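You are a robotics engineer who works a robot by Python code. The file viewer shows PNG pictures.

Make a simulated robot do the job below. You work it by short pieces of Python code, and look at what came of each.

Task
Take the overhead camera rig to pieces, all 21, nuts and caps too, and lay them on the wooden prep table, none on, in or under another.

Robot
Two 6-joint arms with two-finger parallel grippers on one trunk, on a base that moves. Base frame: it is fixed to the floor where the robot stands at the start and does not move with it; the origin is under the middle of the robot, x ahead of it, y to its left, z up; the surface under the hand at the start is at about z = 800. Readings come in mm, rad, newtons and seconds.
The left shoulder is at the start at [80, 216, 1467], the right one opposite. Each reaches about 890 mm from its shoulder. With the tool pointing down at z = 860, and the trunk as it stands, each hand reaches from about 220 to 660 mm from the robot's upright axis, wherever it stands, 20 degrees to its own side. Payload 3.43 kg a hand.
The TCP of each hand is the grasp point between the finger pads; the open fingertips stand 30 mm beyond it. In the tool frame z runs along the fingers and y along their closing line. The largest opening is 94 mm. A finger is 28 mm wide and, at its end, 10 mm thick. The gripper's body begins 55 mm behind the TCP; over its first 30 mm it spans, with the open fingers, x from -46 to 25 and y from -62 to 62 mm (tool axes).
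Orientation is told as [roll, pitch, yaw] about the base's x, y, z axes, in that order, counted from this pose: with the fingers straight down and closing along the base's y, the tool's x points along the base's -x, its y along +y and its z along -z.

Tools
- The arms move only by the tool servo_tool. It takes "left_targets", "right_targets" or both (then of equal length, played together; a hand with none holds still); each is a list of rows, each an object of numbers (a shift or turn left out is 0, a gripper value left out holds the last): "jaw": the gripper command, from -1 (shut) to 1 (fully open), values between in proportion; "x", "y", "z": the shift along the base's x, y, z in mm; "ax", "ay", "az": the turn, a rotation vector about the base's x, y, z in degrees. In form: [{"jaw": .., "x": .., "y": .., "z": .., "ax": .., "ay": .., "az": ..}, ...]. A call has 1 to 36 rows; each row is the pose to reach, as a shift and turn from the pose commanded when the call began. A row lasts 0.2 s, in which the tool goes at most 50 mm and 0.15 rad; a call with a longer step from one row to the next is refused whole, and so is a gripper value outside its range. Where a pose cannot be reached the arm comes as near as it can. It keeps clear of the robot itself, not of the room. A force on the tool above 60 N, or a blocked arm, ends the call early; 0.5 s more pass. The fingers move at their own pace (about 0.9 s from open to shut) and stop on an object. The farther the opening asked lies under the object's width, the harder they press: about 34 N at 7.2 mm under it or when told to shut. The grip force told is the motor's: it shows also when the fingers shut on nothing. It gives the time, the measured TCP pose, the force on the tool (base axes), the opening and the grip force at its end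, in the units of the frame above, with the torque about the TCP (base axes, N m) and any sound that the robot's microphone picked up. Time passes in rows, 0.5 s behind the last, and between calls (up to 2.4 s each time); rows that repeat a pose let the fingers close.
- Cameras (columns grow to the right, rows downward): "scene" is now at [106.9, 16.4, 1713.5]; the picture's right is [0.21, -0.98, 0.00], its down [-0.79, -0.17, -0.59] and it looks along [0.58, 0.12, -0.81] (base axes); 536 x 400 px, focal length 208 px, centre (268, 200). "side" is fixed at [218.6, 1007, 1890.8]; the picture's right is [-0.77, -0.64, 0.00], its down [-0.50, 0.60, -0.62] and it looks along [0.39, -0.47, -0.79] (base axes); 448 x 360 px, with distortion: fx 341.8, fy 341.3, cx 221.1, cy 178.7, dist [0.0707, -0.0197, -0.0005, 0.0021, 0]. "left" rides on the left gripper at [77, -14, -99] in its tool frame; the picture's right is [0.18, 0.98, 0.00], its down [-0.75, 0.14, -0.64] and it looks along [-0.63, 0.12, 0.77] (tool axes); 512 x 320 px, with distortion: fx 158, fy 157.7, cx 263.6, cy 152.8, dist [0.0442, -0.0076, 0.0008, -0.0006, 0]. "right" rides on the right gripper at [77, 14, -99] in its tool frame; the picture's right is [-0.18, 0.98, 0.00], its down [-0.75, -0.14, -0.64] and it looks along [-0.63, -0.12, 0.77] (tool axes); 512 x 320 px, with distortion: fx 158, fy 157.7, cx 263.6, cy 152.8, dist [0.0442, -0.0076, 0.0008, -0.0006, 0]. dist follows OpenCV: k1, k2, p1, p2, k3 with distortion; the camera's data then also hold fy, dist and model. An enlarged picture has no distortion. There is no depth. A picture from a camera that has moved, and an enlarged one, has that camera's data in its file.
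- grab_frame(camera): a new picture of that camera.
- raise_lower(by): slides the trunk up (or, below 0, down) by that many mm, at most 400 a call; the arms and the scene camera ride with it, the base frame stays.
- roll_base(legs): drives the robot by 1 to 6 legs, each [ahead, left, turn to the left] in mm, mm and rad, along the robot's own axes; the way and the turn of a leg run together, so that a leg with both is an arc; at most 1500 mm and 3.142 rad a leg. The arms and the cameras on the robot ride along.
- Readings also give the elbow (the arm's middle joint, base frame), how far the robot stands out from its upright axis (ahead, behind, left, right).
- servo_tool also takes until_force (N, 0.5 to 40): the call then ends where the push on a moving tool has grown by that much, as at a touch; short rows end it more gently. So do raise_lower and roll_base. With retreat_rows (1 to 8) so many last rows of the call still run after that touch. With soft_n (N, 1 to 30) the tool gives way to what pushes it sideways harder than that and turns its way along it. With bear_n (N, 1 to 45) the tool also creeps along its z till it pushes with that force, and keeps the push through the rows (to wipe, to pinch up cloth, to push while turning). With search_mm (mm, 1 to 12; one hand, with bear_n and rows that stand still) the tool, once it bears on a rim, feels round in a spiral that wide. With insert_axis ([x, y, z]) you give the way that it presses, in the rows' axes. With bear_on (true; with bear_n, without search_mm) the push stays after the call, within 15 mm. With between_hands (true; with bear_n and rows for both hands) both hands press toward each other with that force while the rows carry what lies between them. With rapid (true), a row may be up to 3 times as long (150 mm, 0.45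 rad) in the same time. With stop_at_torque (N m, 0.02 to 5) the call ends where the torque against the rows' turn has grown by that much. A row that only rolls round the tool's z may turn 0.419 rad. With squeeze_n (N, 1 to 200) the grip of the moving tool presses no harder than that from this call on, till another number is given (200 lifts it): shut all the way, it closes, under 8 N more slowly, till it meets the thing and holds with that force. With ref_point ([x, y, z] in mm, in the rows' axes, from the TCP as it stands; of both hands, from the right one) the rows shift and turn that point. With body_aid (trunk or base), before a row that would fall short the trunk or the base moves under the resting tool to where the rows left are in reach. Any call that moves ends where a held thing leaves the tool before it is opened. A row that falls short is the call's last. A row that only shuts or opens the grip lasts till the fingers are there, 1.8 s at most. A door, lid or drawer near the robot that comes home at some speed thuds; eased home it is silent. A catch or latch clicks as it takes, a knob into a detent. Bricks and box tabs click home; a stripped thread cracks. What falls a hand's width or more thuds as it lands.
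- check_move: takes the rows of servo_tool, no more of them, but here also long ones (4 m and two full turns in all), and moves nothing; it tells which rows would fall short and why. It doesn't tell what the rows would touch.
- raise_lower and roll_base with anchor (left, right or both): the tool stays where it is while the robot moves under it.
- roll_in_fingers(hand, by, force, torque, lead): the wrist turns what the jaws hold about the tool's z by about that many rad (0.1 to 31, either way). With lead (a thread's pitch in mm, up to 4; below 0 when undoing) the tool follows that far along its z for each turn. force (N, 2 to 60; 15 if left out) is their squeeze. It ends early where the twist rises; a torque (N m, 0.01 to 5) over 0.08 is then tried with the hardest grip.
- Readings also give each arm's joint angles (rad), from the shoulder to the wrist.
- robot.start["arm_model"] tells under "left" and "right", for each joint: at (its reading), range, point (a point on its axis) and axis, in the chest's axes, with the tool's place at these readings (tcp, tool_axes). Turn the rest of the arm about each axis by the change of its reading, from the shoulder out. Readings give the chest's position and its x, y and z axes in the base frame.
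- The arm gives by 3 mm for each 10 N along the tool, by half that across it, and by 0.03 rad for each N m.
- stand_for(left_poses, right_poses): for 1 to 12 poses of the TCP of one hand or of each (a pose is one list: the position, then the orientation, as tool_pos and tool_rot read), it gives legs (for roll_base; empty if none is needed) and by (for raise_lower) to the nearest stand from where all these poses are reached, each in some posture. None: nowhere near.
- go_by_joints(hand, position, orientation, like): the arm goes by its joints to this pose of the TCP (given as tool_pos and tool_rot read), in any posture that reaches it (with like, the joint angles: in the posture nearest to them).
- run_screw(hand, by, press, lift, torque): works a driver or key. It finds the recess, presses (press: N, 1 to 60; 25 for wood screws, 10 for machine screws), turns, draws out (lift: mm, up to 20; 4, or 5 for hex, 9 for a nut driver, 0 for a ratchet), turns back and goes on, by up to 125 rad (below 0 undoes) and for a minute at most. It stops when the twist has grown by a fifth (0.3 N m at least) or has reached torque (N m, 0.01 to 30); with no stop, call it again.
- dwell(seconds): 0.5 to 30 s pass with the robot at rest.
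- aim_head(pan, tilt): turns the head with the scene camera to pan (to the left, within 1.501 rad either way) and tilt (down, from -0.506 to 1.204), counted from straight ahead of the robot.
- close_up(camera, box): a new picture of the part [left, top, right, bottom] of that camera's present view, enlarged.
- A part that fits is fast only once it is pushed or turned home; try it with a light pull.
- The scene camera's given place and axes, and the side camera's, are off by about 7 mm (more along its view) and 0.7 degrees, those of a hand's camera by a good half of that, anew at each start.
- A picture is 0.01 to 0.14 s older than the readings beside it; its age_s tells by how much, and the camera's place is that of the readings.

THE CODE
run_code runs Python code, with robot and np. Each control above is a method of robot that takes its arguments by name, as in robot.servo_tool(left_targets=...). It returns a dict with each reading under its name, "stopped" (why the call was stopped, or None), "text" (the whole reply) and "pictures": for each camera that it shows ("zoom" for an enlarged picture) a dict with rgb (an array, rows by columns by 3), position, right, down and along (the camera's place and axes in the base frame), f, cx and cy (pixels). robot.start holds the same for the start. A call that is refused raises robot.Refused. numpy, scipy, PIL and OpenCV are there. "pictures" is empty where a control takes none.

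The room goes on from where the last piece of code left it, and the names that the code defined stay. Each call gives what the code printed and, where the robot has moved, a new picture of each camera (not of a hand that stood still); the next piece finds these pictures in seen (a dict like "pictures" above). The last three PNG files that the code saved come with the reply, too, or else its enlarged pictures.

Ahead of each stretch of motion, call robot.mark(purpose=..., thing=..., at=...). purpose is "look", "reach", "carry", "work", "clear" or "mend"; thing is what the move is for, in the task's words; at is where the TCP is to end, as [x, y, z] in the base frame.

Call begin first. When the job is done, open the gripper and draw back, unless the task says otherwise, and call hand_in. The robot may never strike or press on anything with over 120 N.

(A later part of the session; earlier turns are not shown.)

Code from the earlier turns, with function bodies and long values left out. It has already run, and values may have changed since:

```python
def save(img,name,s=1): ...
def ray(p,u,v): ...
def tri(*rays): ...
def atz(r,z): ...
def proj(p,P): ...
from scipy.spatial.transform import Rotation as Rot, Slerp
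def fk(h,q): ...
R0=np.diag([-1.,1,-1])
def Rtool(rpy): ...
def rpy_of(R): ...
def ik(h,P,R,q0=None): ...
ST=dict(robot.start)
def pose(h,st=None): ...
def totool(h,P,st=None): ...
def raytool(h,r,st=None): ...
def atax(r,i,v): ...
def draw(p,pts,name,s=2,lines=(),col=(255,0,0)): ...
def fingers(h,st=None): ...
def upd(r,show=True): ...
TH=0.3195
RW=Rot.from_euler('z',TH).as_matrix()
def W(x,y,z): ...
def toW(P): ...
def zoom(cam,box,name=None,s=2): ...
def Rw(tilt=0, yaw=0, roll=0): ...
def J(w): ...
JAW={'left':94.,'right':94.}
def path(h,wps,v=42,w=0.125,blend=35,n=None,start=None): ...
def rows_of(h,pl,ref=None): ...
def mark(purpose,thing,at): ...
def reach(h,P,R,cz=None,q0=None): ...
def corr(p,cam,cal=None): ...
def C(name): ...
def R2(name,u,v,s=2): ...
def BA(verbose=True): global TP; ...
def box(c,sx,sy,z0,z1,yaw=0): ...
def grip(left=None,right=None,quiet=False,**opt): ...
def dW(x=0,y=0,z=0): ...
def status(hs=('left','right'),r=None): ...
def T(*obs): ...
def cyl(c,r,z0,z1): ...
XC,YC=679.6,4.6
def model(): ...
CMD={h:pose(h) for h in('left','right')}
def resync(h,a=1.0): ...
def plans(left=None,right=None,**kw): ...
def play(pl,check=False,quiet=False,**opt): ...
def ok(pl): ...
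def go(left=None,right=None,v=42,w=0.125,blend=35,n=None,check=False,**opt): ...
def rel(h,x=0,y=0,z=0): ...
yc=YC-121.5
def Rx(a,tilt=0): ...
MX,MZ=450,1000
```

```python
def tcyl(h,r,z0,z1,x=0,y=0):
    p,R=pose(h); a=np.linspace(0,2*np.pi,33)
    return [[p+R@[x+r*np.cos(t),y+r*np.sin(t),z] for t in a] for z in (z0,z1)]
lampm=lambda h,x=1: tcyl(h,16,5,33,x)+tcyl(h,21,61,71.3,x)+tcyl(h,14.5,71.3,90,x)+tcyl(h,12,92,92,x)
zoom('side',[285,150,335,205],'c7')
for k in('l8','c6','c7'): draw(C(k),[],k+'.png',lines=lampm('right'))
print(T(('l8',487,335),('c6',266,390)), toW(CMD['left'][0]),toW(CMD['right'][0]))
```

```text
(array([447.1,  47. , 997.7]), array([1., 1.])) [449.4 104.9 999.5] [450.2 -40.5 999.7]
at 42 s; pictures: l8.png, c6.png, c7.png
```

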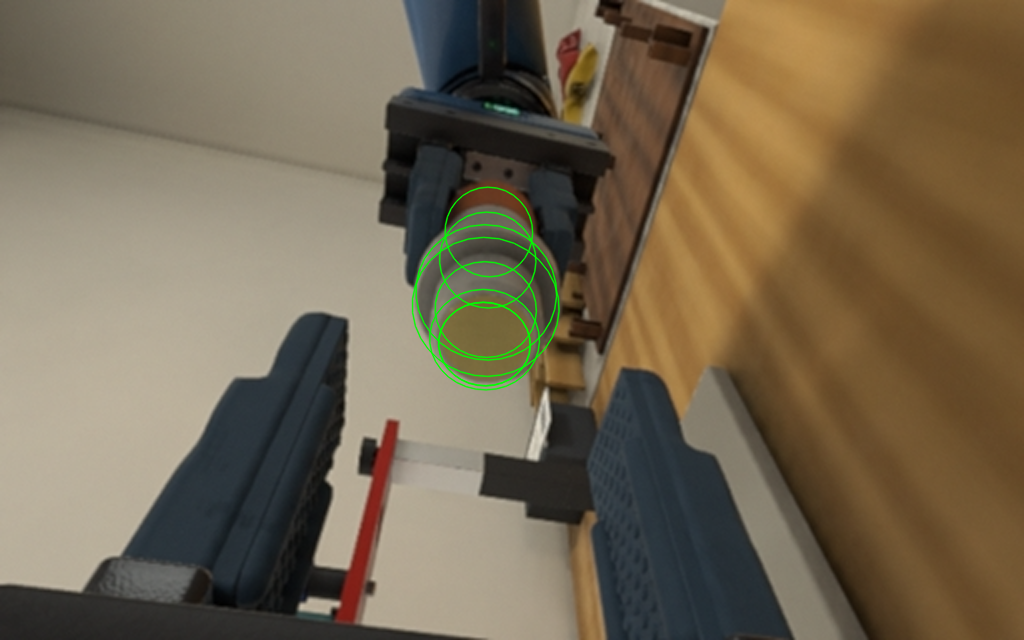

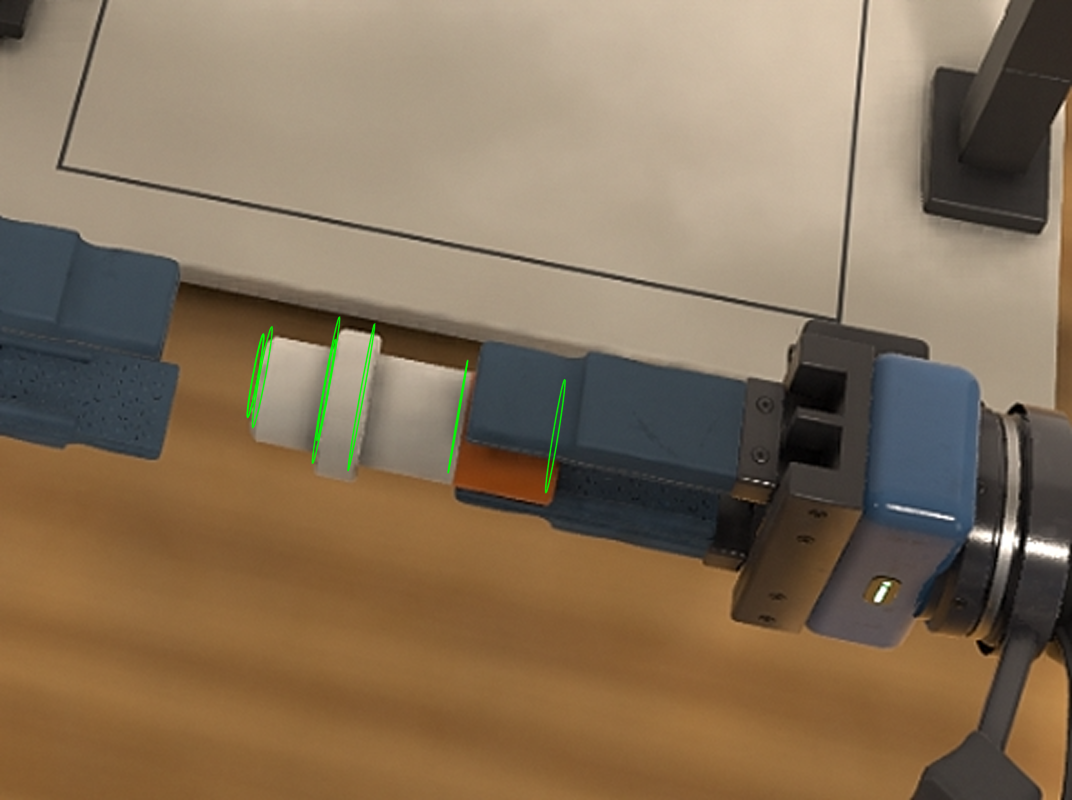

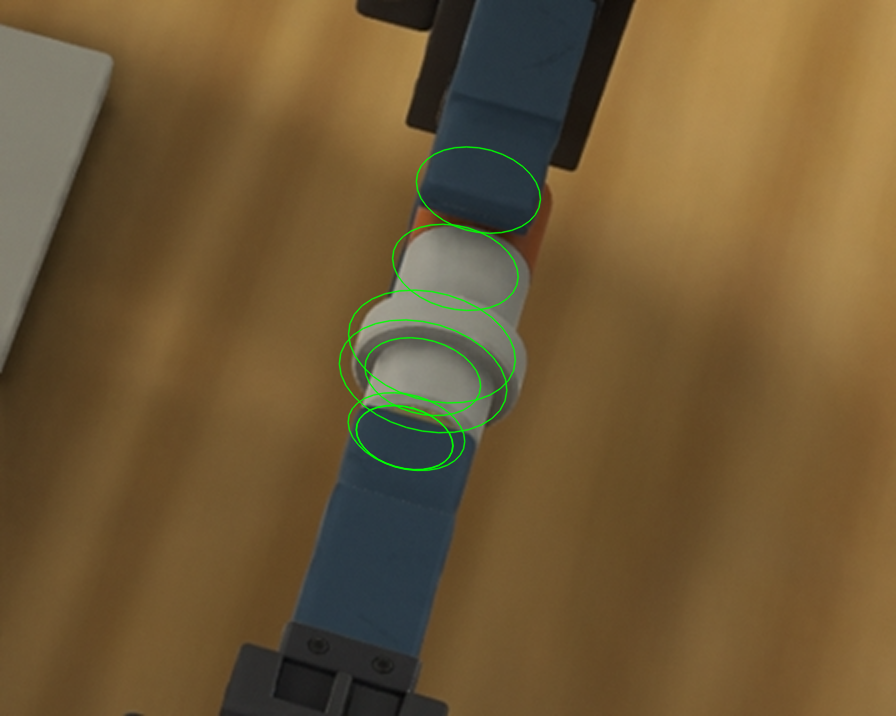

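```python
mark('reach','right lamp',W(448,62,999))
r=go(left=[(W(448,62,999),Rx(-90),46)],v=20)
grip(left=0); status(['right'])
mark('work','right lamp cap',rel('right',y=-25))
r=go(right=[(rel('right',y=-25),None)],v=3,until_force=15); status(['left'])
zoom('scene',[262,225,312,263],'c6');zoom('right',[160,50,370,190],'r8');
```

```text
left W[448.   60.9 998.5] rpy[-89.8   0.2  -0.3] F[-0.3 -0.2  0.2] T[-0.0, -0.01, 0.02] w45.8 g0.1 chest1505.7 t43.4
left W[447.6  61.1 996.8] rpy[-89.8   0.2  -0.3] F[-0.3 -0.4 -0.1] T[0.01, -0.0, -0.07] w28.9 g34.4 chest1505.7 t44.6
right W[450.4 -41.7 999.1] rpy[90.  -0.2  0.1] F[ 0.  -0.9 -1.4] T[-0.06, -0.02, -0.05] w31.5 g33.9 chest1505.7 t44.6
right W[450.1 -64.5 999.9] rpy[90.1 -0.2  0.1] F[-0.1  0.  -0.1] T[-0.01, 0.03, 0.0] w31.5 g33.9 chest1505.7 t47.0
  STOP: None ['heard: pop']
left W[447.7  61.1 996.6] rpy[-89.7   0.2  -0.3] F[ 0.2 -0.3 -0.6] T[0.04, 0.02, -0.01] w28.9 g34.7 chest1505.7 t47.0
at 47 s; pictures: scene, right, left, side, c6.png, r8.png
```

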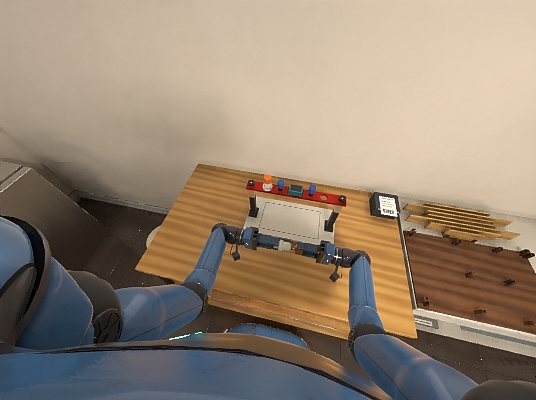

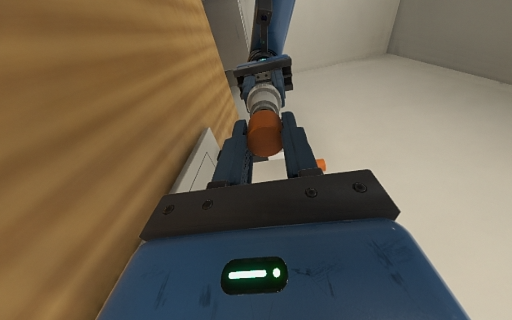

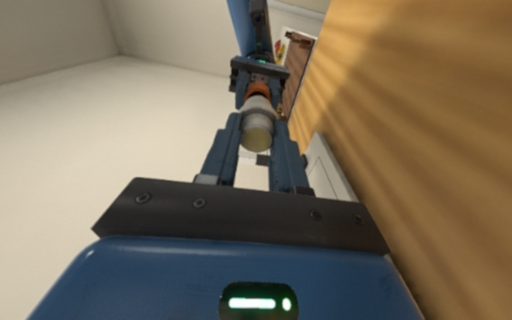

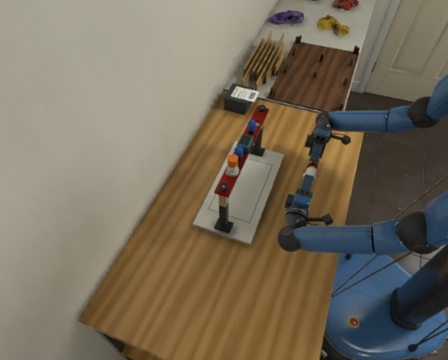

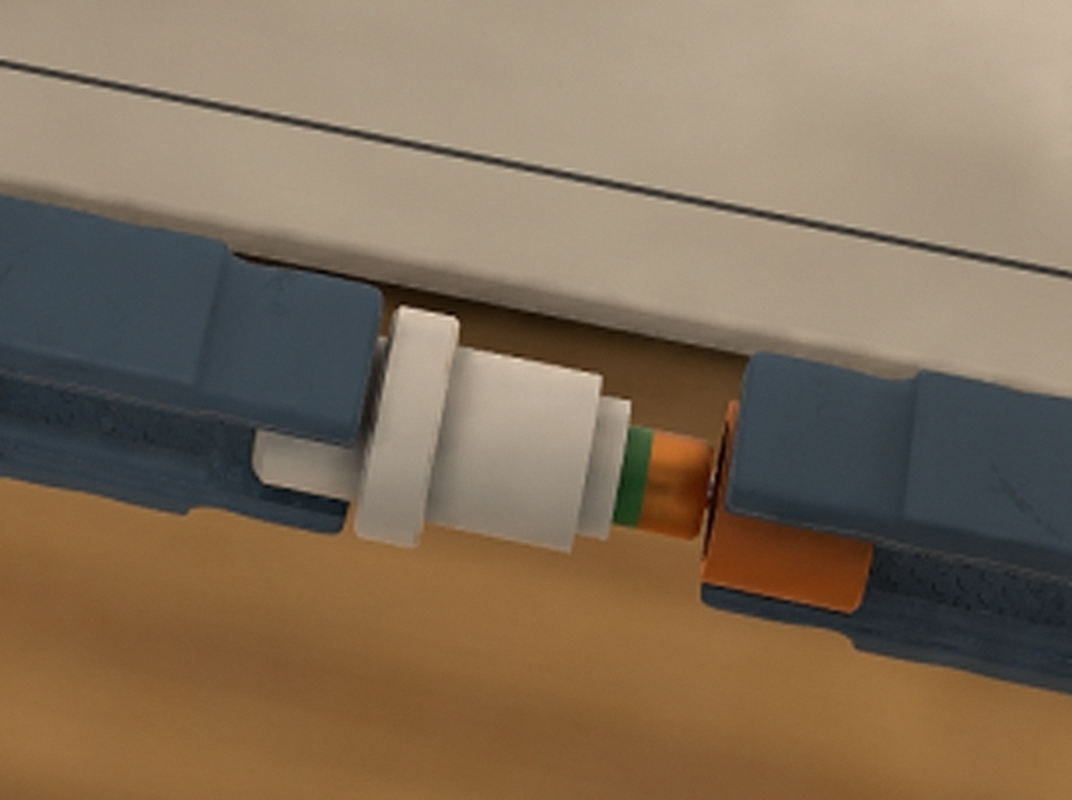

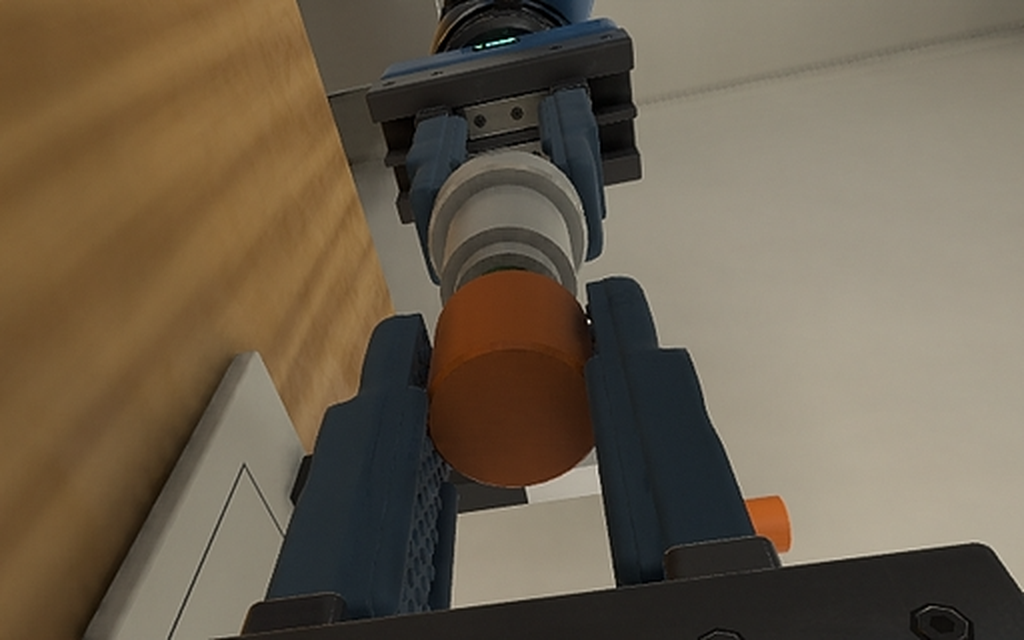

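```python
TZ=800.2
def down(hs,d=7,f=2.5,v=1.5):
    N=int(np.ceil(d/v))
    return play({h:[(CMD[h][0]-[0,0,d*(i+1)/N],CMD[h][1],JAW[h]) for i in range(N)] for h in hs},until_force=f)
mark('carry','right lamp cap',W(360,-110,833))
r=go(right=[(rel('right',y=-25),None),(W(360,-110,885),Rw(0)),(W(360,-110,836.5),None)],blend=[12,25,0])
r=down(['right'])
```

```text
right W[ 359.2 -111.5  836.6] rpy[-0.  -0.2 -0.1] F[ 0.5 -0.3  0. ] T[-0.04, 0.01, 0.01] w31.5 g34.4 chest1505.7 t50.7
right W[ 360.7 -110.2  831.1] rpy[-0.  -0.2 -0.1] F[-0.1  1.  -0.2] T[-0.0, 0.03, 0.0] w31.5 g34.1 chest1505.6 t52.3
  STOP: stopped in row 5 (right hand): the force on the tool changed by as much as was asked; the commanded pose now lies on the row's line, as far along as the tool got ["stopped in row 5 (right hand): the force on the tool changed by as much as was asked; the commanded pose now lies on the row's line, as far along as the tool got"]
at 52 s; pictures: scene, right, side
```

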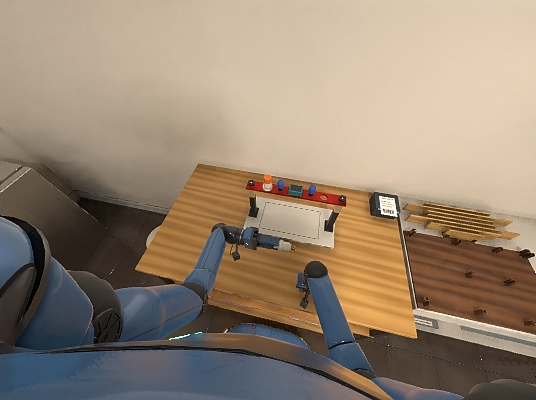

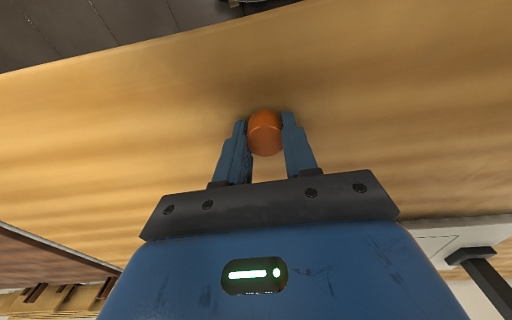

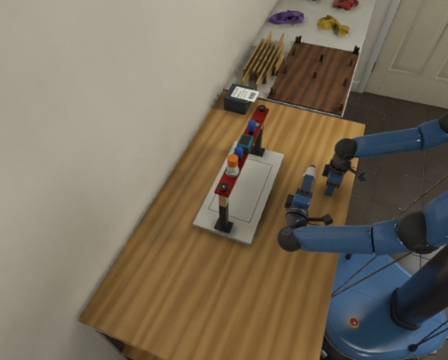

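```python
def status(hs=('left','right'),r=None):
    for h in hs:
        p,R=pose(h); e=Rot.from_matrix(RW.T@R@R0).as_euler('xyz',degrees=True)
        print(f"{h} W{toW(p)} rpy{e} F{RW.T@np.array(ST[h+'_wrist_force'])} T{np.round(RW.T@np.array(ST[h+'_wrist_torque']),2).tolist()} w{ST[h+'_gripper_width']} g{ST[h+'_grip_force']} chest{ST['chest position'][2]} t{ST['t']}")
    if r is not None:
        known=('t:','left_','right_','trunk travel','robot x','stands out','chest ','head pan','at ','left joints allow','right joints allow')
        ex=[l[:260] for l in r['text'].split('\n') if not l.startswith(known)]
        if ex: print('  >>',ex)
mark('clear','right lamp cap',W(360,-110,885))
grip(right=44,quiet=True)
mark('reach','right lamp battery',W(448,-36,999))
r=go(right=[(W(360,-110,885),None),(W(448,-85,999.3),Rx(90),36),(W(448,-65,999.3),None)],blend=[22,10,0])
zoom('scene',[262,225,312,263],'c6');zoom('right',[190,50,340,150],'r8');zoom('side',[285,150,335,205],'c7')
def ycyl(x,z,r,y0,y1):
    a=np.linspace(0,2*np.pi,33); return [[W(x+r*np.cos(t),y,z+r*np.sin(t)) for t in a] for y in (y0,y1)]
for k in('r8','c6','c7'): draw(C(k),[],k+'.png',lines=ycyl(447,998,9,-15,-32)+ycyl(447,998,16,19,-9)+fingers('right'))
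```

```text
right W[ 446.4  -64.4 1000.8] rpy[89.8 -0.2  0.1] F[-0.   0.6  0.7] T[0.01, 0.01, 0.02] w36.6 g0.1 chest1505.7 t56.9
at 57 s; pictures: scene, right, side, r8.png, c6.png, c7.png
```

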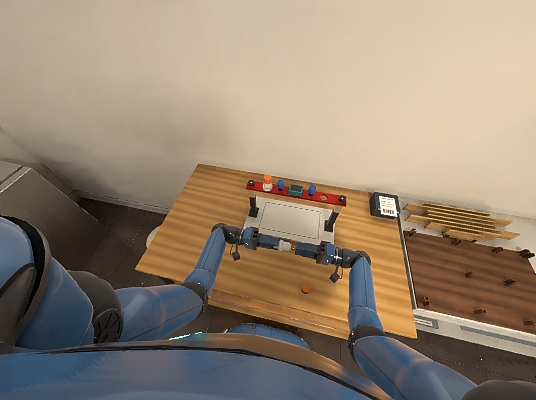

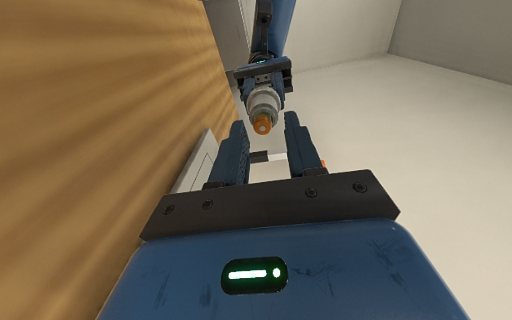

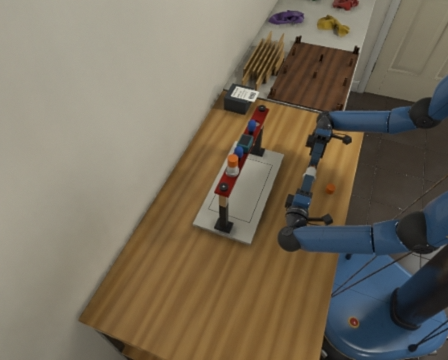

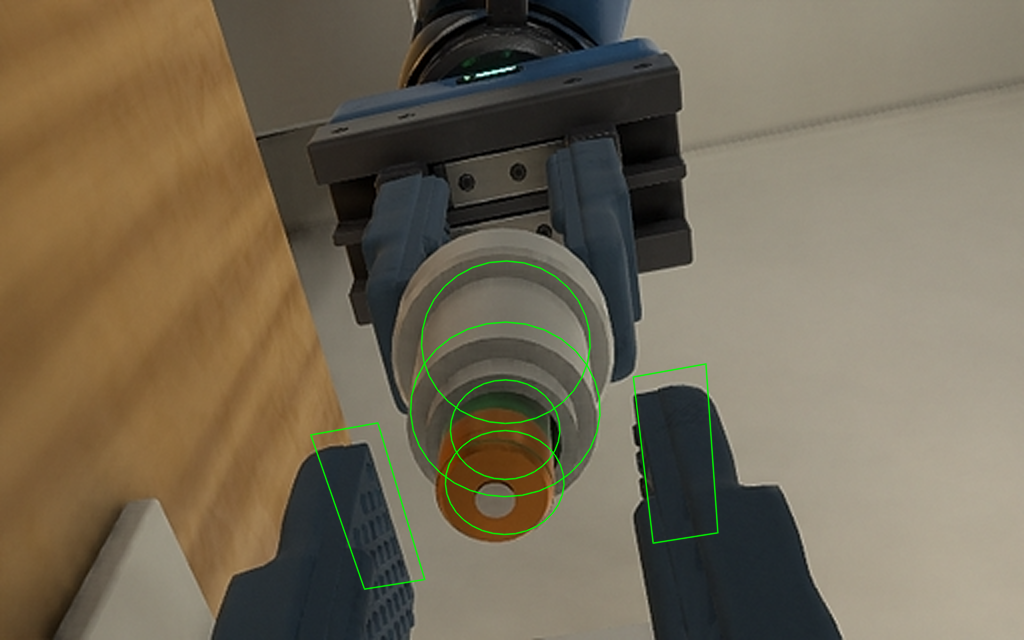

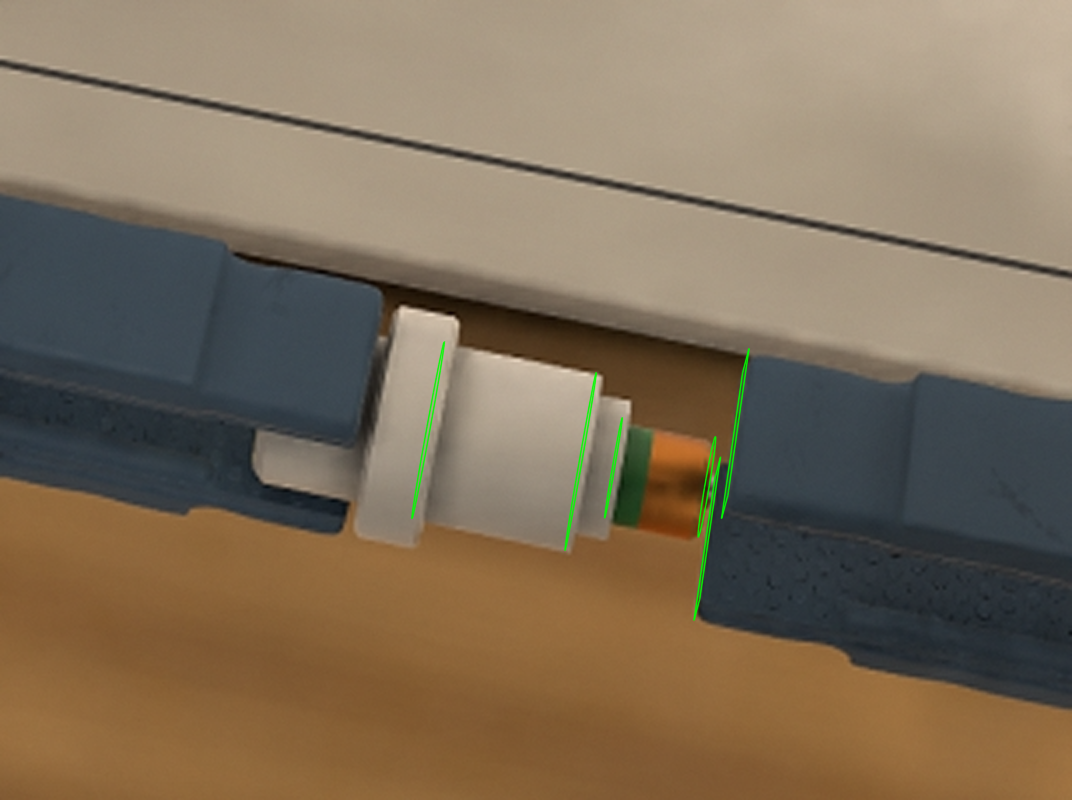

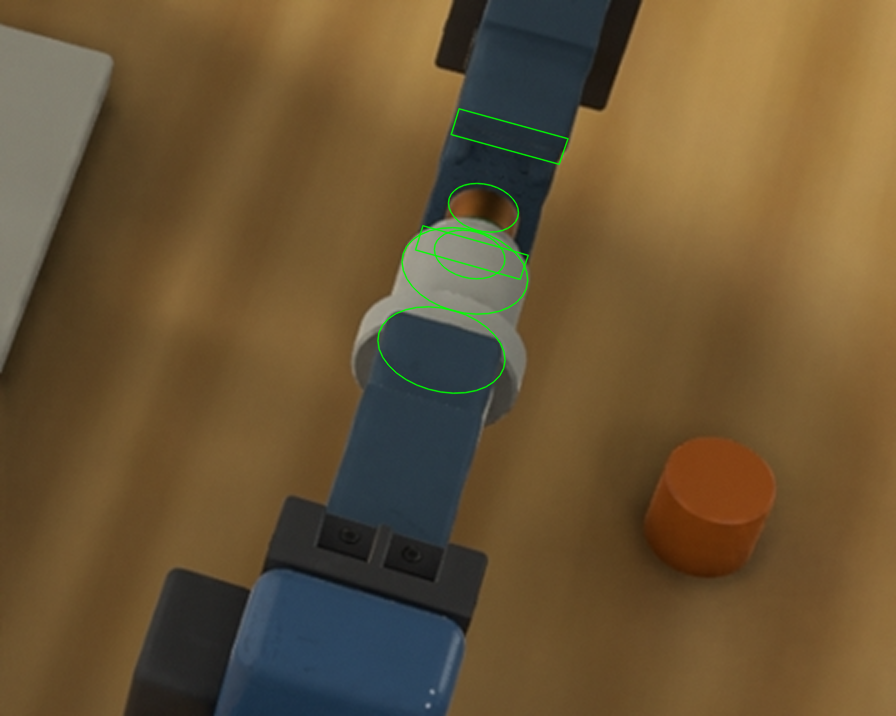

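```python
r=go(right=[(rel('right',y=15.5,z=-2.8),None)],v=12)
grip(right=0); status(['left'])
mark('work','right lamp battery',rel('right',y=-50))
r=go(right=[(rel('right',y=-50),None)],v=6,until_force=12); status(['left'])
zoom('scene',[265,222,325,267],'c6');zoom('right',[190,50,340,150],'r8');
```

```text
right W[445.8 -50.6 996.6] rpy[89.8 -0.2  0.1] F[ 0.4 -0.  -0.5] T[-0.02, 0.01, 0.0] w36.6 g0.1 chest1505.7 t57.8
right W[447.1 -50.4 995.6] rpy[89.9 -0.1  0.1] F[0.3 0.5 0.6] T[0.05, 0.02, -0.04] w16.4 g33.8 chest1505.7 t58.6
left W[447.4  61.  996.3] rpy[-89.7   0.1  -0.4] F[ 0.2 -0.3 -0.5] T[0.09, 0.0, -0.06] w28.9 g33.9 chest1505.7 t58.6
right W[447.2 -99.3 996.6] rpy[89.7 -0.1  0.1] F[-0.1  0.3  0.7] T[-0.01, 0.0, -0.01] w16.4 g34.3 chest1505.7 t61.2
left W[447.8  61.  996.7] rpy[-89.7   0.1  -0.3] F[0.3 0.5 0.1] T[0.02, 0.0, -0.01] w28.9 g34.5 chest1505.7 t61.2
at 61 s; pictures: scene, right, side, c6.png, r8.png
```

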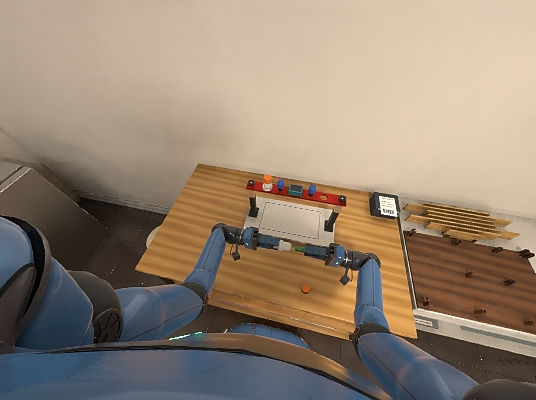

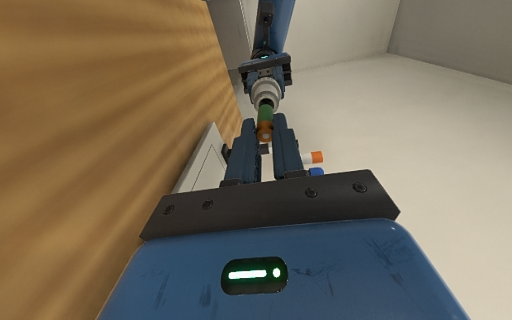

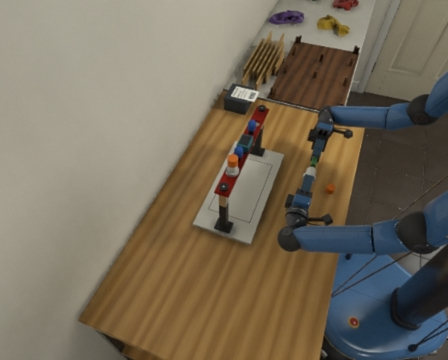

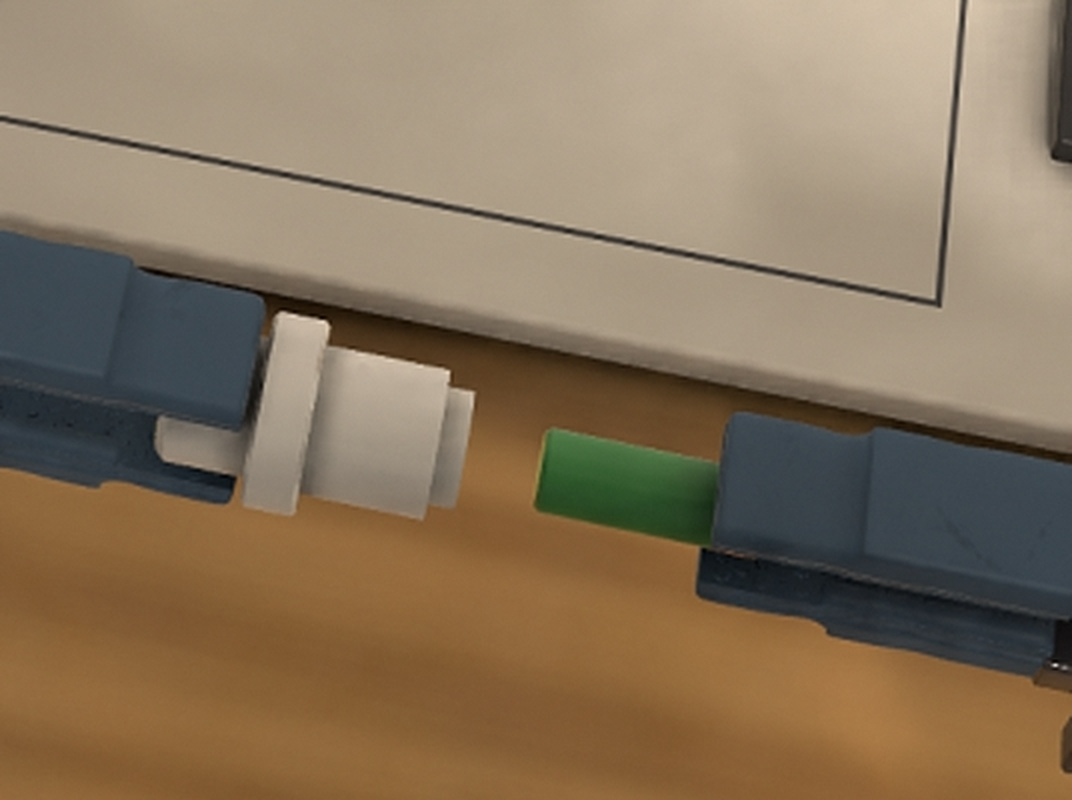

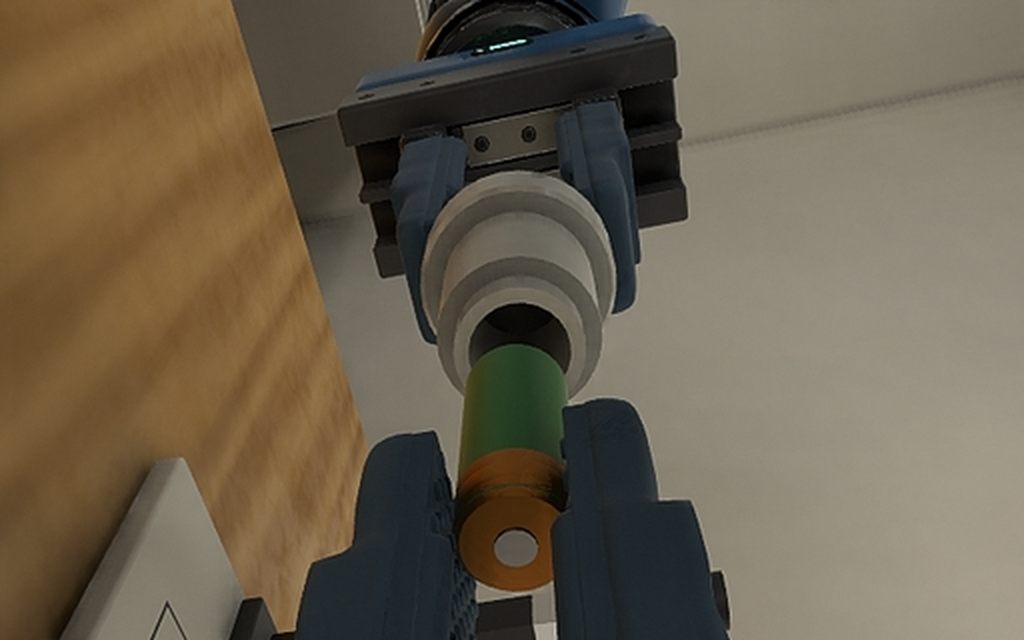

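```python
def along(h,pic,u,v):
    p,R=pose(h); P,e=tri(R2(pic,u,v),(p,R[:,2])); return round(float((P-p)@R[:,2]),1),e
print(along('right','c6',540,470),along('left','c6',466,449))
def touch(hs,d=9):
    hs=list(hs); z0={h:CMD[h][0][2] for h in hs}; hit={}
    while hs:
        left=min(d-(z0[h]-CMD[h][0][2]) for h in hs)
        r=down(hs,max(left,2.))
        if not r['stopped']: break
        hh=[h for h in hs if h in r['stopped'][:45] or 'both' in r['stopped'][:45]] or hs
        for h in hh: hit[h]=True
        hs=[h for h in hs if h not in hh]
    return not hs
mark('carry','right lamp and its battery',W(430,-190,867))
r=go(left=[(W(430,280,925),Rw(0)),(W(430,280,879.5),None)],right=[(W(430,-190,915),Rw(0)),(W(430,-190,870.5),None)],blend=25)
print(touch(['left','right']))
zoom('right',[190,50,340,150],'r8');zoom('left',[190,50,340,150],'l8');
```

```text
(66.7, array([0.3, 0.3])) (77.4, array([0.2, 0.2]))
left W[429.7 279.  878.9] rpy[0.2 0.2 0. ] F[ 0.3 -0.5  0.2] T[-0.03, -0.01, -0.02] w28.9 g33.3 chest1505.7 t64.9
right W[ 429.7 -190.1  869.8] rpy[0.1 0.4 0. ] F[ 1.1 -0.4 -0.5] T[0.03, 0.01, 0.02] w16.4 g34.6 chest1505.7 t64.9
left W[430.  277.6 876.5] rpy[0.2 0.2 0. ] F[-0.7  0.3  0.7] T[0.03, 0.0, -0.01] w28.9 g34.5 chest1505.6 t66.1
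right W[ 429.5 -190.8  867.5] rpy[0.1 0.4 0. ] F[-0.8 -0.3 -0.6] T[0.01, 0.01, 0.0] w16.4 g34.2 chest1505.6 t66.1
  >> ["stopped in row 4 (left hand): the force on the tool changed by as much as was asked; the commanded pose now lies on the row's line, as far along as the tool got"]
right W[ 428.6 -189.9  867. ] rpy[0.1 0.4 0. ] F[-0.1 -0.5  1.8] T[-0.02, 0.01, 0.0] w16.4 g34.5 chest1505.7 t67.2
  >> ["stopped in row 3 (right hand): the force on the tool changed by as much as was asked; the commanded pose now lies on the row's line, as far along as the tool got"]
True
at 67 s; pictures: scene, right, left, side, r8.png, l8.png
```

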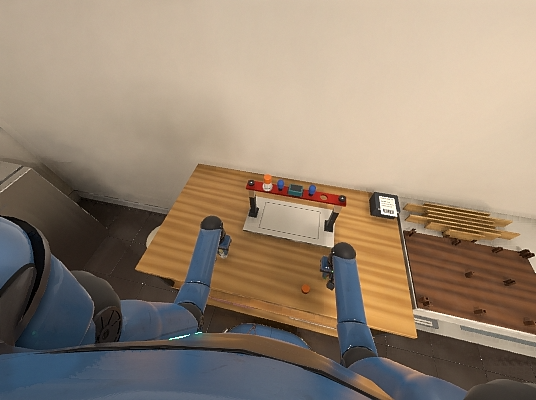

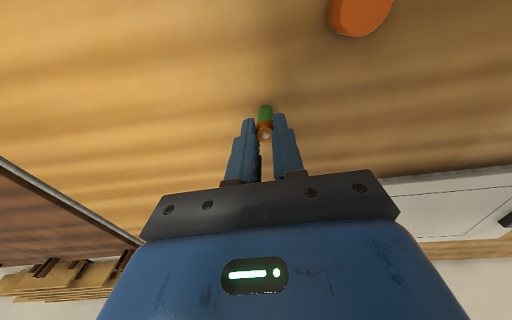

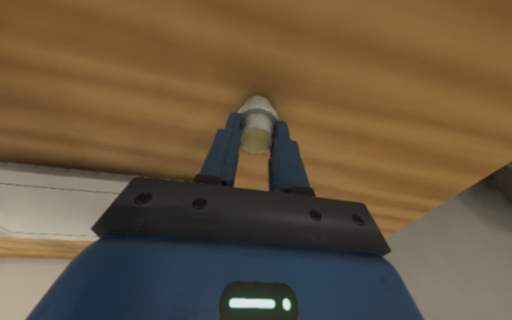

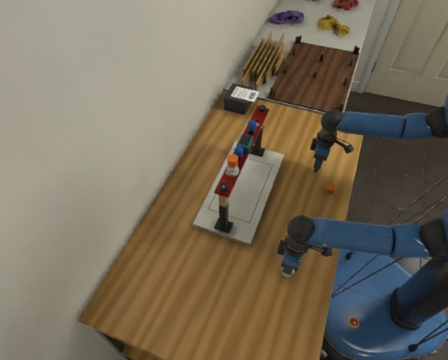

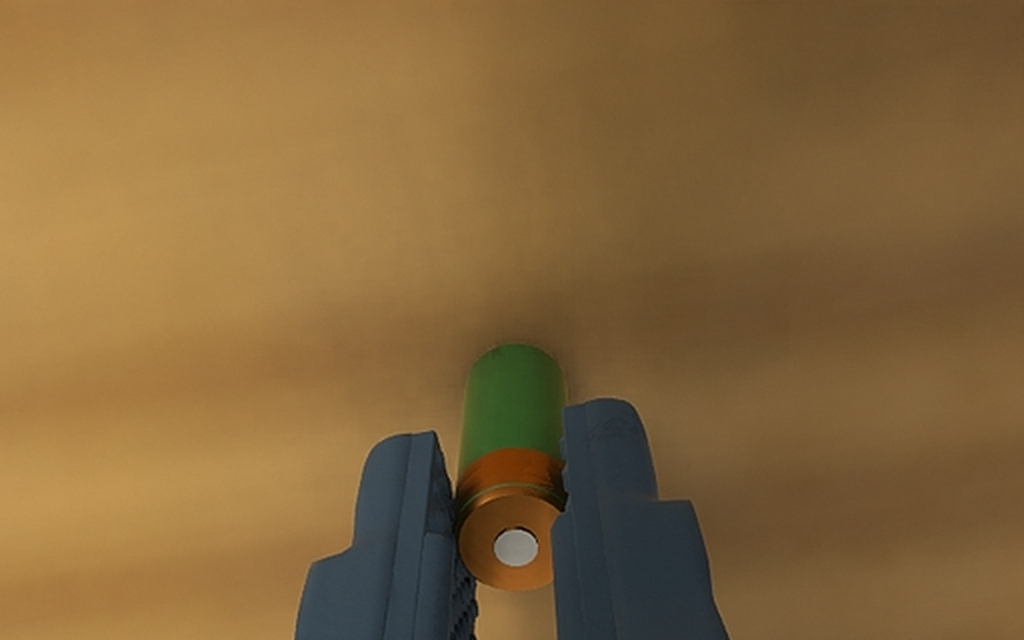

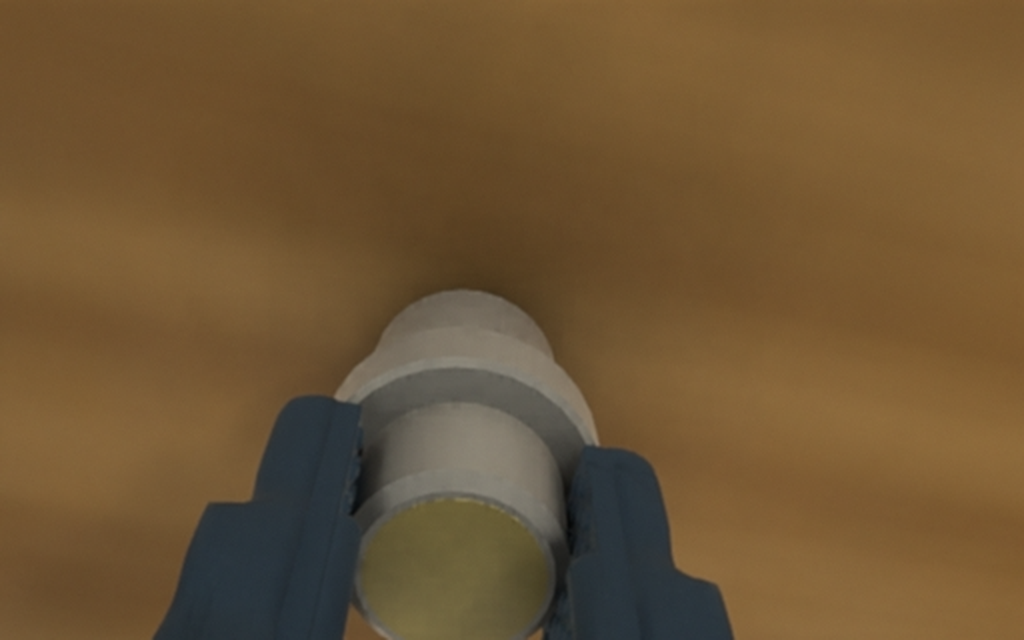

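```python
mark('clear','right lamp and its battery',W(430,280,920))
grip(left=44,right=32,quiet=True)
yc=YC+121.3
mark('reach','left lamp',W(XC,yc,1114.5))
r=go(left=[(W(430,280,925),None),(W(615,yc,1121),Rw(13),48),(W(XC-0.5,yc,1115),Rw(0))],
     right=[(W(429.5,-190,915),None),(W(MX,-105,MZ),Rx(90),46)],blend=[20,20,0])
zoom('left',[160,50,370,190],'l8');draw(C('l8'),[],'l8.png',lines=tcyl('left',16,5.5,33.5))
```

```text
left W[ 677.9  126.3 1116.2] rpy[ 0.1 -0.1  0. ] F[0.5 0.3 0.6] T[0.03, -0.01, 0.01] w47.6 g0.1 chest1505.7 t71.6
right W[ 450.6 -105.  1000.6] rpy[90.  -0.1 -0.5] F[-0.7 -0.9  0.3] T[0.0, 0.0, 0.03] w46.4 g0.0 chest1505.7 t71.6
at 72 s; pictures: scene, right, left, side, l8.png
```

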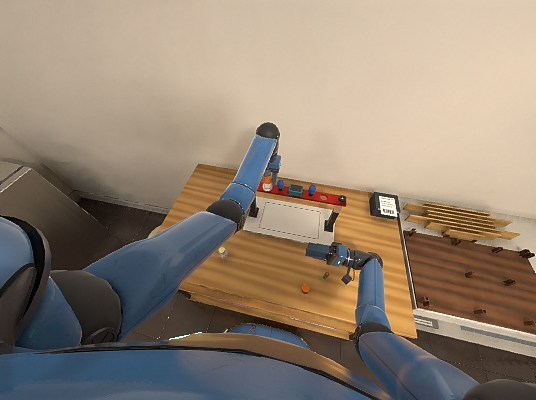

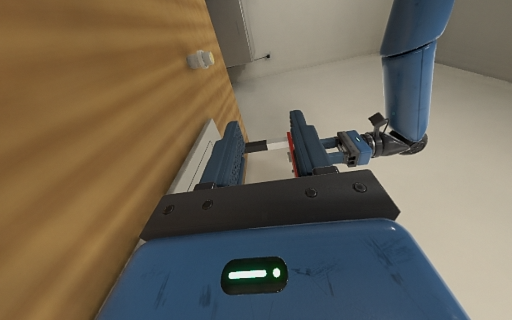

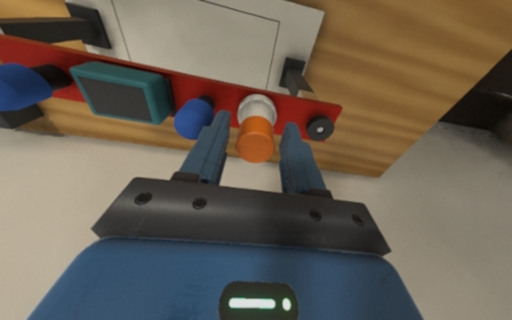

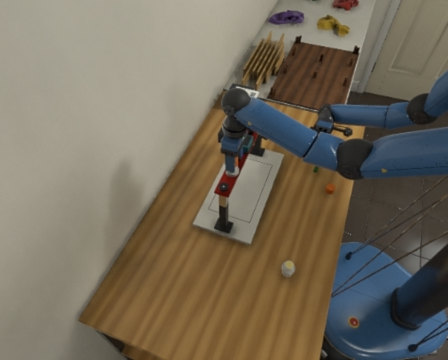

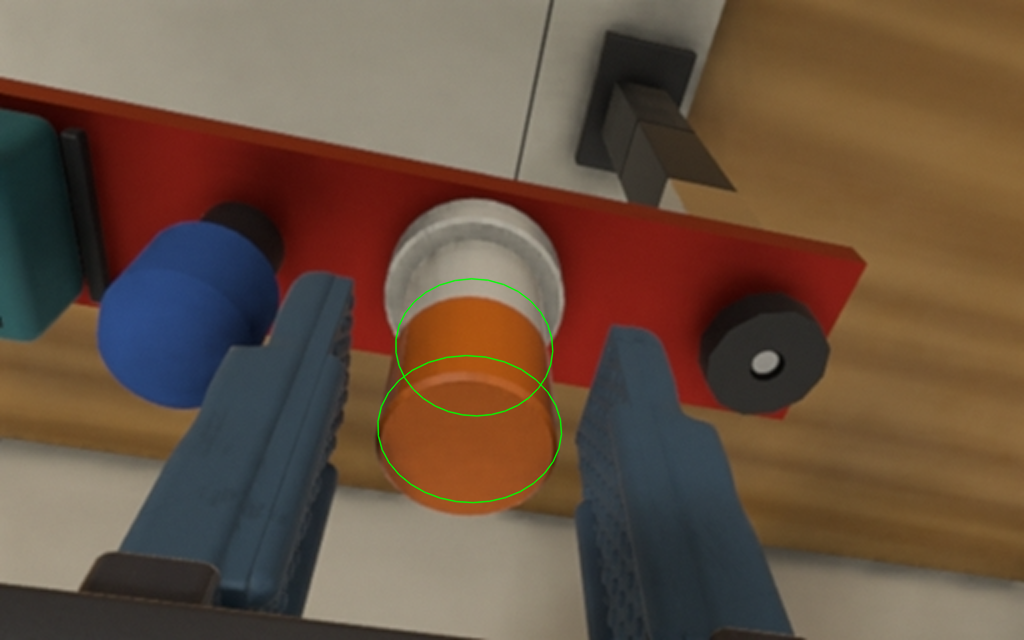

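```python
grip(left=0)
mark('work','left lamp',rel('left',z=12))
r=go(left=[(rel('left',z=12),None)],v=4,until_force=12)
assert not r['stopped']
mark('carry','left lamp',W(448,40,MZ))
r=go(left=[(rel('left',z=21),None),(W(610,yc,1143),Rw(11)),(W(448.5,40,MZ),Rx(-90))],v=36,blend=[12,35,35])
zoom('scene',[255,222,315,267],'c6');zoom('right',[190,50,340,150],'r8');zoom('side',[285,150,335,205],'c7')
for k in('r8','c6','c7'): draw(C(k),[],k+'.png',lines=ycyl(450,1000,21,-21,-31)+ycyl(450,1000,12,-50,-50)+fingers('right'))
```

```text
left W[ 678.9  127.  1115.6] rpy[ 0.1 -0.2  0. ] F[-0.4 -0.1  1.8] T[0.03, -0.08, 0.01] w31.5 g34.8 chest1505.7 t72.5
left W[ 678.   125.9 1127.1] rpy[ 0.1 -0.2  0. ] F[-0.1 -0.4 -0.5] T[-0.03, -0.04, -0.02] w31.5 g34.2 chest1505.7 t73.8
left W[ 446.5   39.6 1001.4] rpy[-90.   -0.3  -0. ] F[-0.4 -0.4 -1.9] T[0.03, 0.0, 0.0] w31.5 g34.2 chest1505.7 t77.7
at 78 s; pictures: scene, left, side, r8.png, c6.png, c7.png
```

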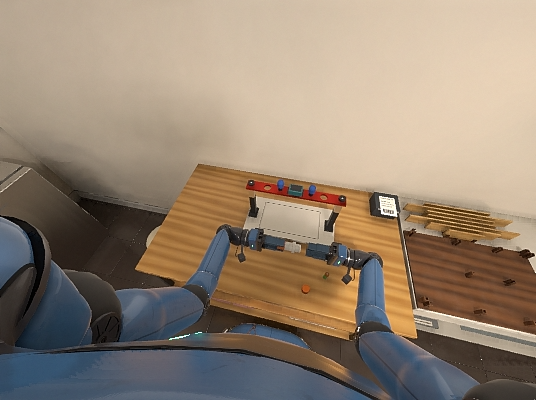

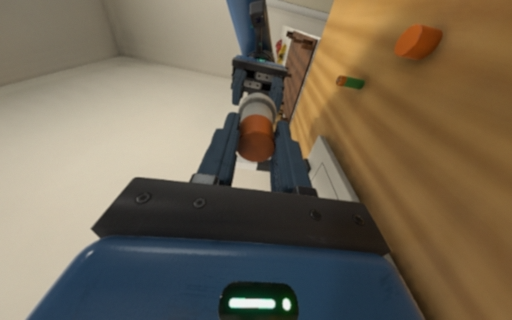

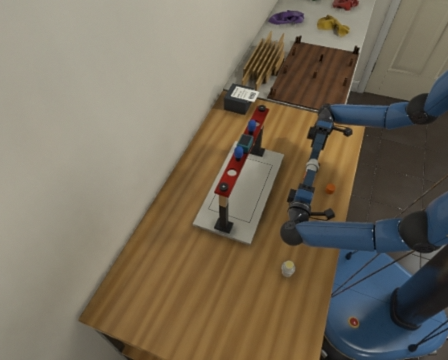

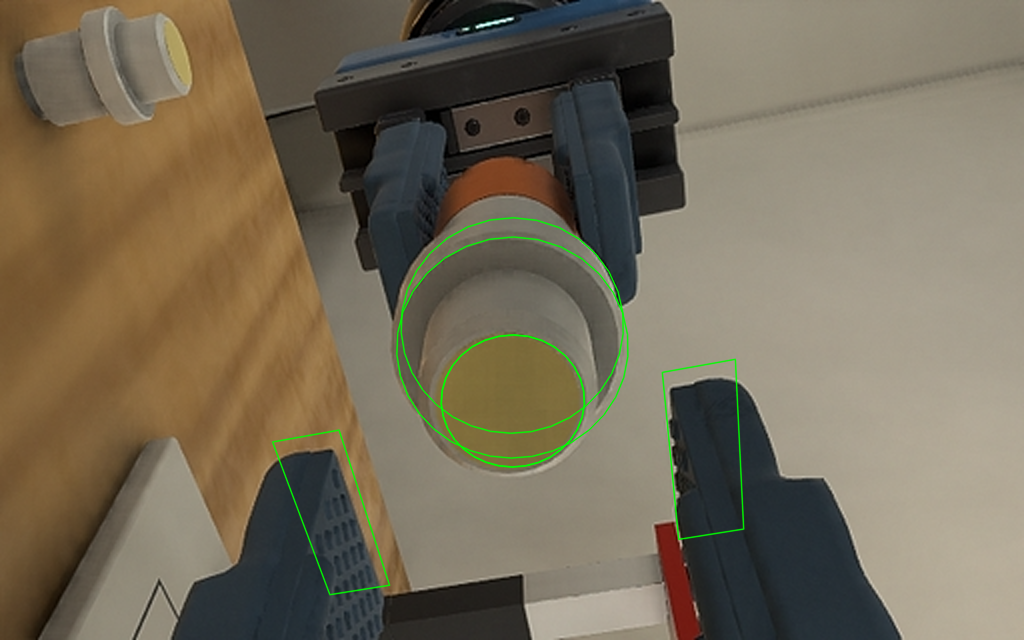

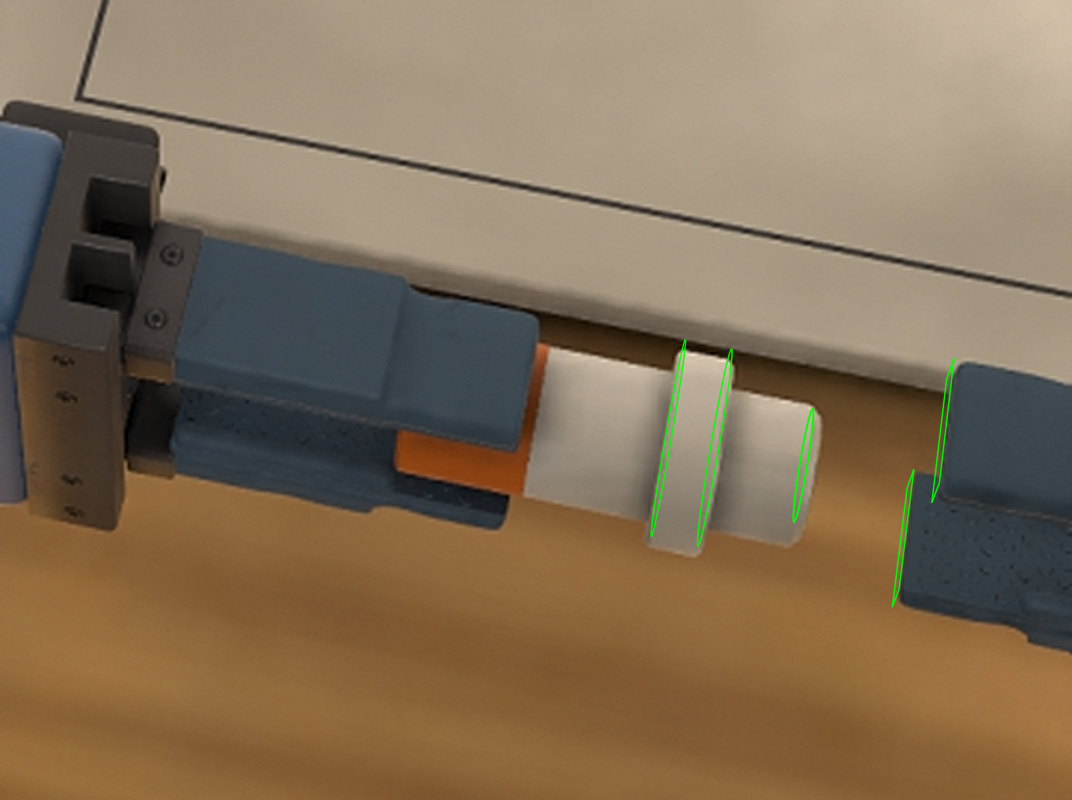

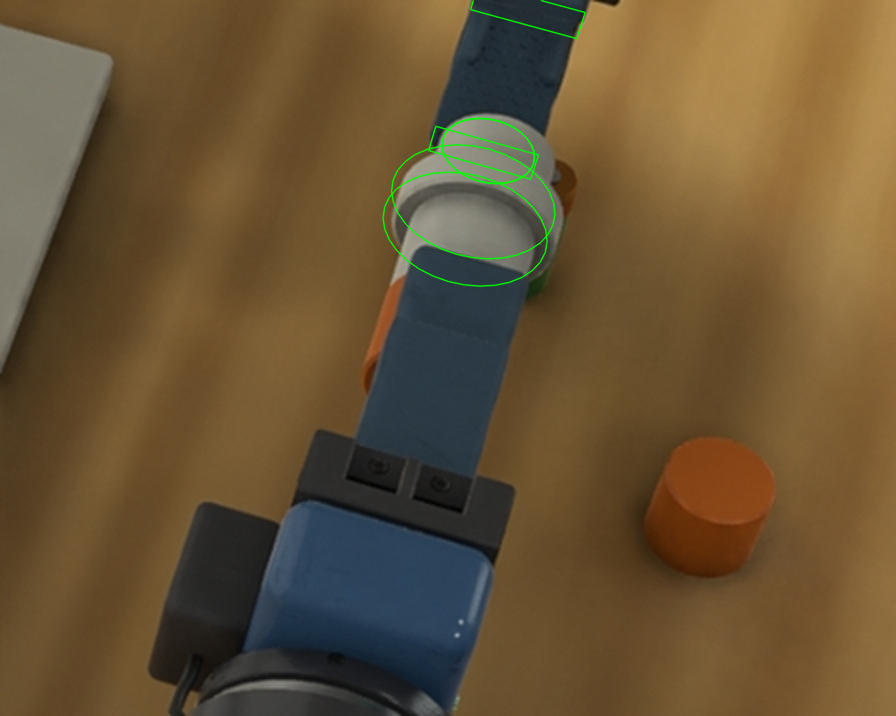

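```python
mark('reach','left lamp',rel('right',-1,41.5,-0.8))
r=go(right=[(rel('right',-1,41.5,-0.8),Rx(90))],v=20)
grip(right=0); status(['left'])
LC=CMD['left'][0].copy()
mark('work','left lamp cap',rel('left',y=25))
r=go(left=[(rel('left',y=25),None)],v=4,until_force=15); status(['right'])
zoom('scene',[255,222,315,267],'c6');
```

```text
right W[449.7 -62.8 999.5] rpy[89.7 -0.1 -0.4] F[-0.4 -0.5  0. ] T[0.02, 0.03, 0.01] w46.4 g0.1 chest1505.7 t79.5
right W[ 449.8  -63.1 1000. ] rpy[90.  -0.1  0.1] F[-1.3  0.6  0.7] T[0.02, -0.01, -0.02] w28.7 g33.9 chest1505.7 t80.5
left W[ 447.3   40.7 1000.1] rpy[-89.8  -0.1  -0. ] F[-0.   0.2 -2. ] T[0.11, -0.01, 0.04] w31.5 g33.5 chest1505.7 t80.5
left W[ 448.8   65.8 1000.1] rpy[-89.9  -0.1  -0.1] F[0.1 0.5 0.4] T[-0.01, 0.01, -0.01] w31.5 g34.1 chest1505.7 t82.5
  >> ['heard: pop']
right W[449.9 -64.5 998.1] rpy[90.  -0.1  0. ] F[-1.1 -0.6 -0.7] T[-0.08, 0.03, 0.0] w28.7 g34.1 chest1505.7 t82.5
at 83 s; pictures: scene, right, left, side, c6.png
```

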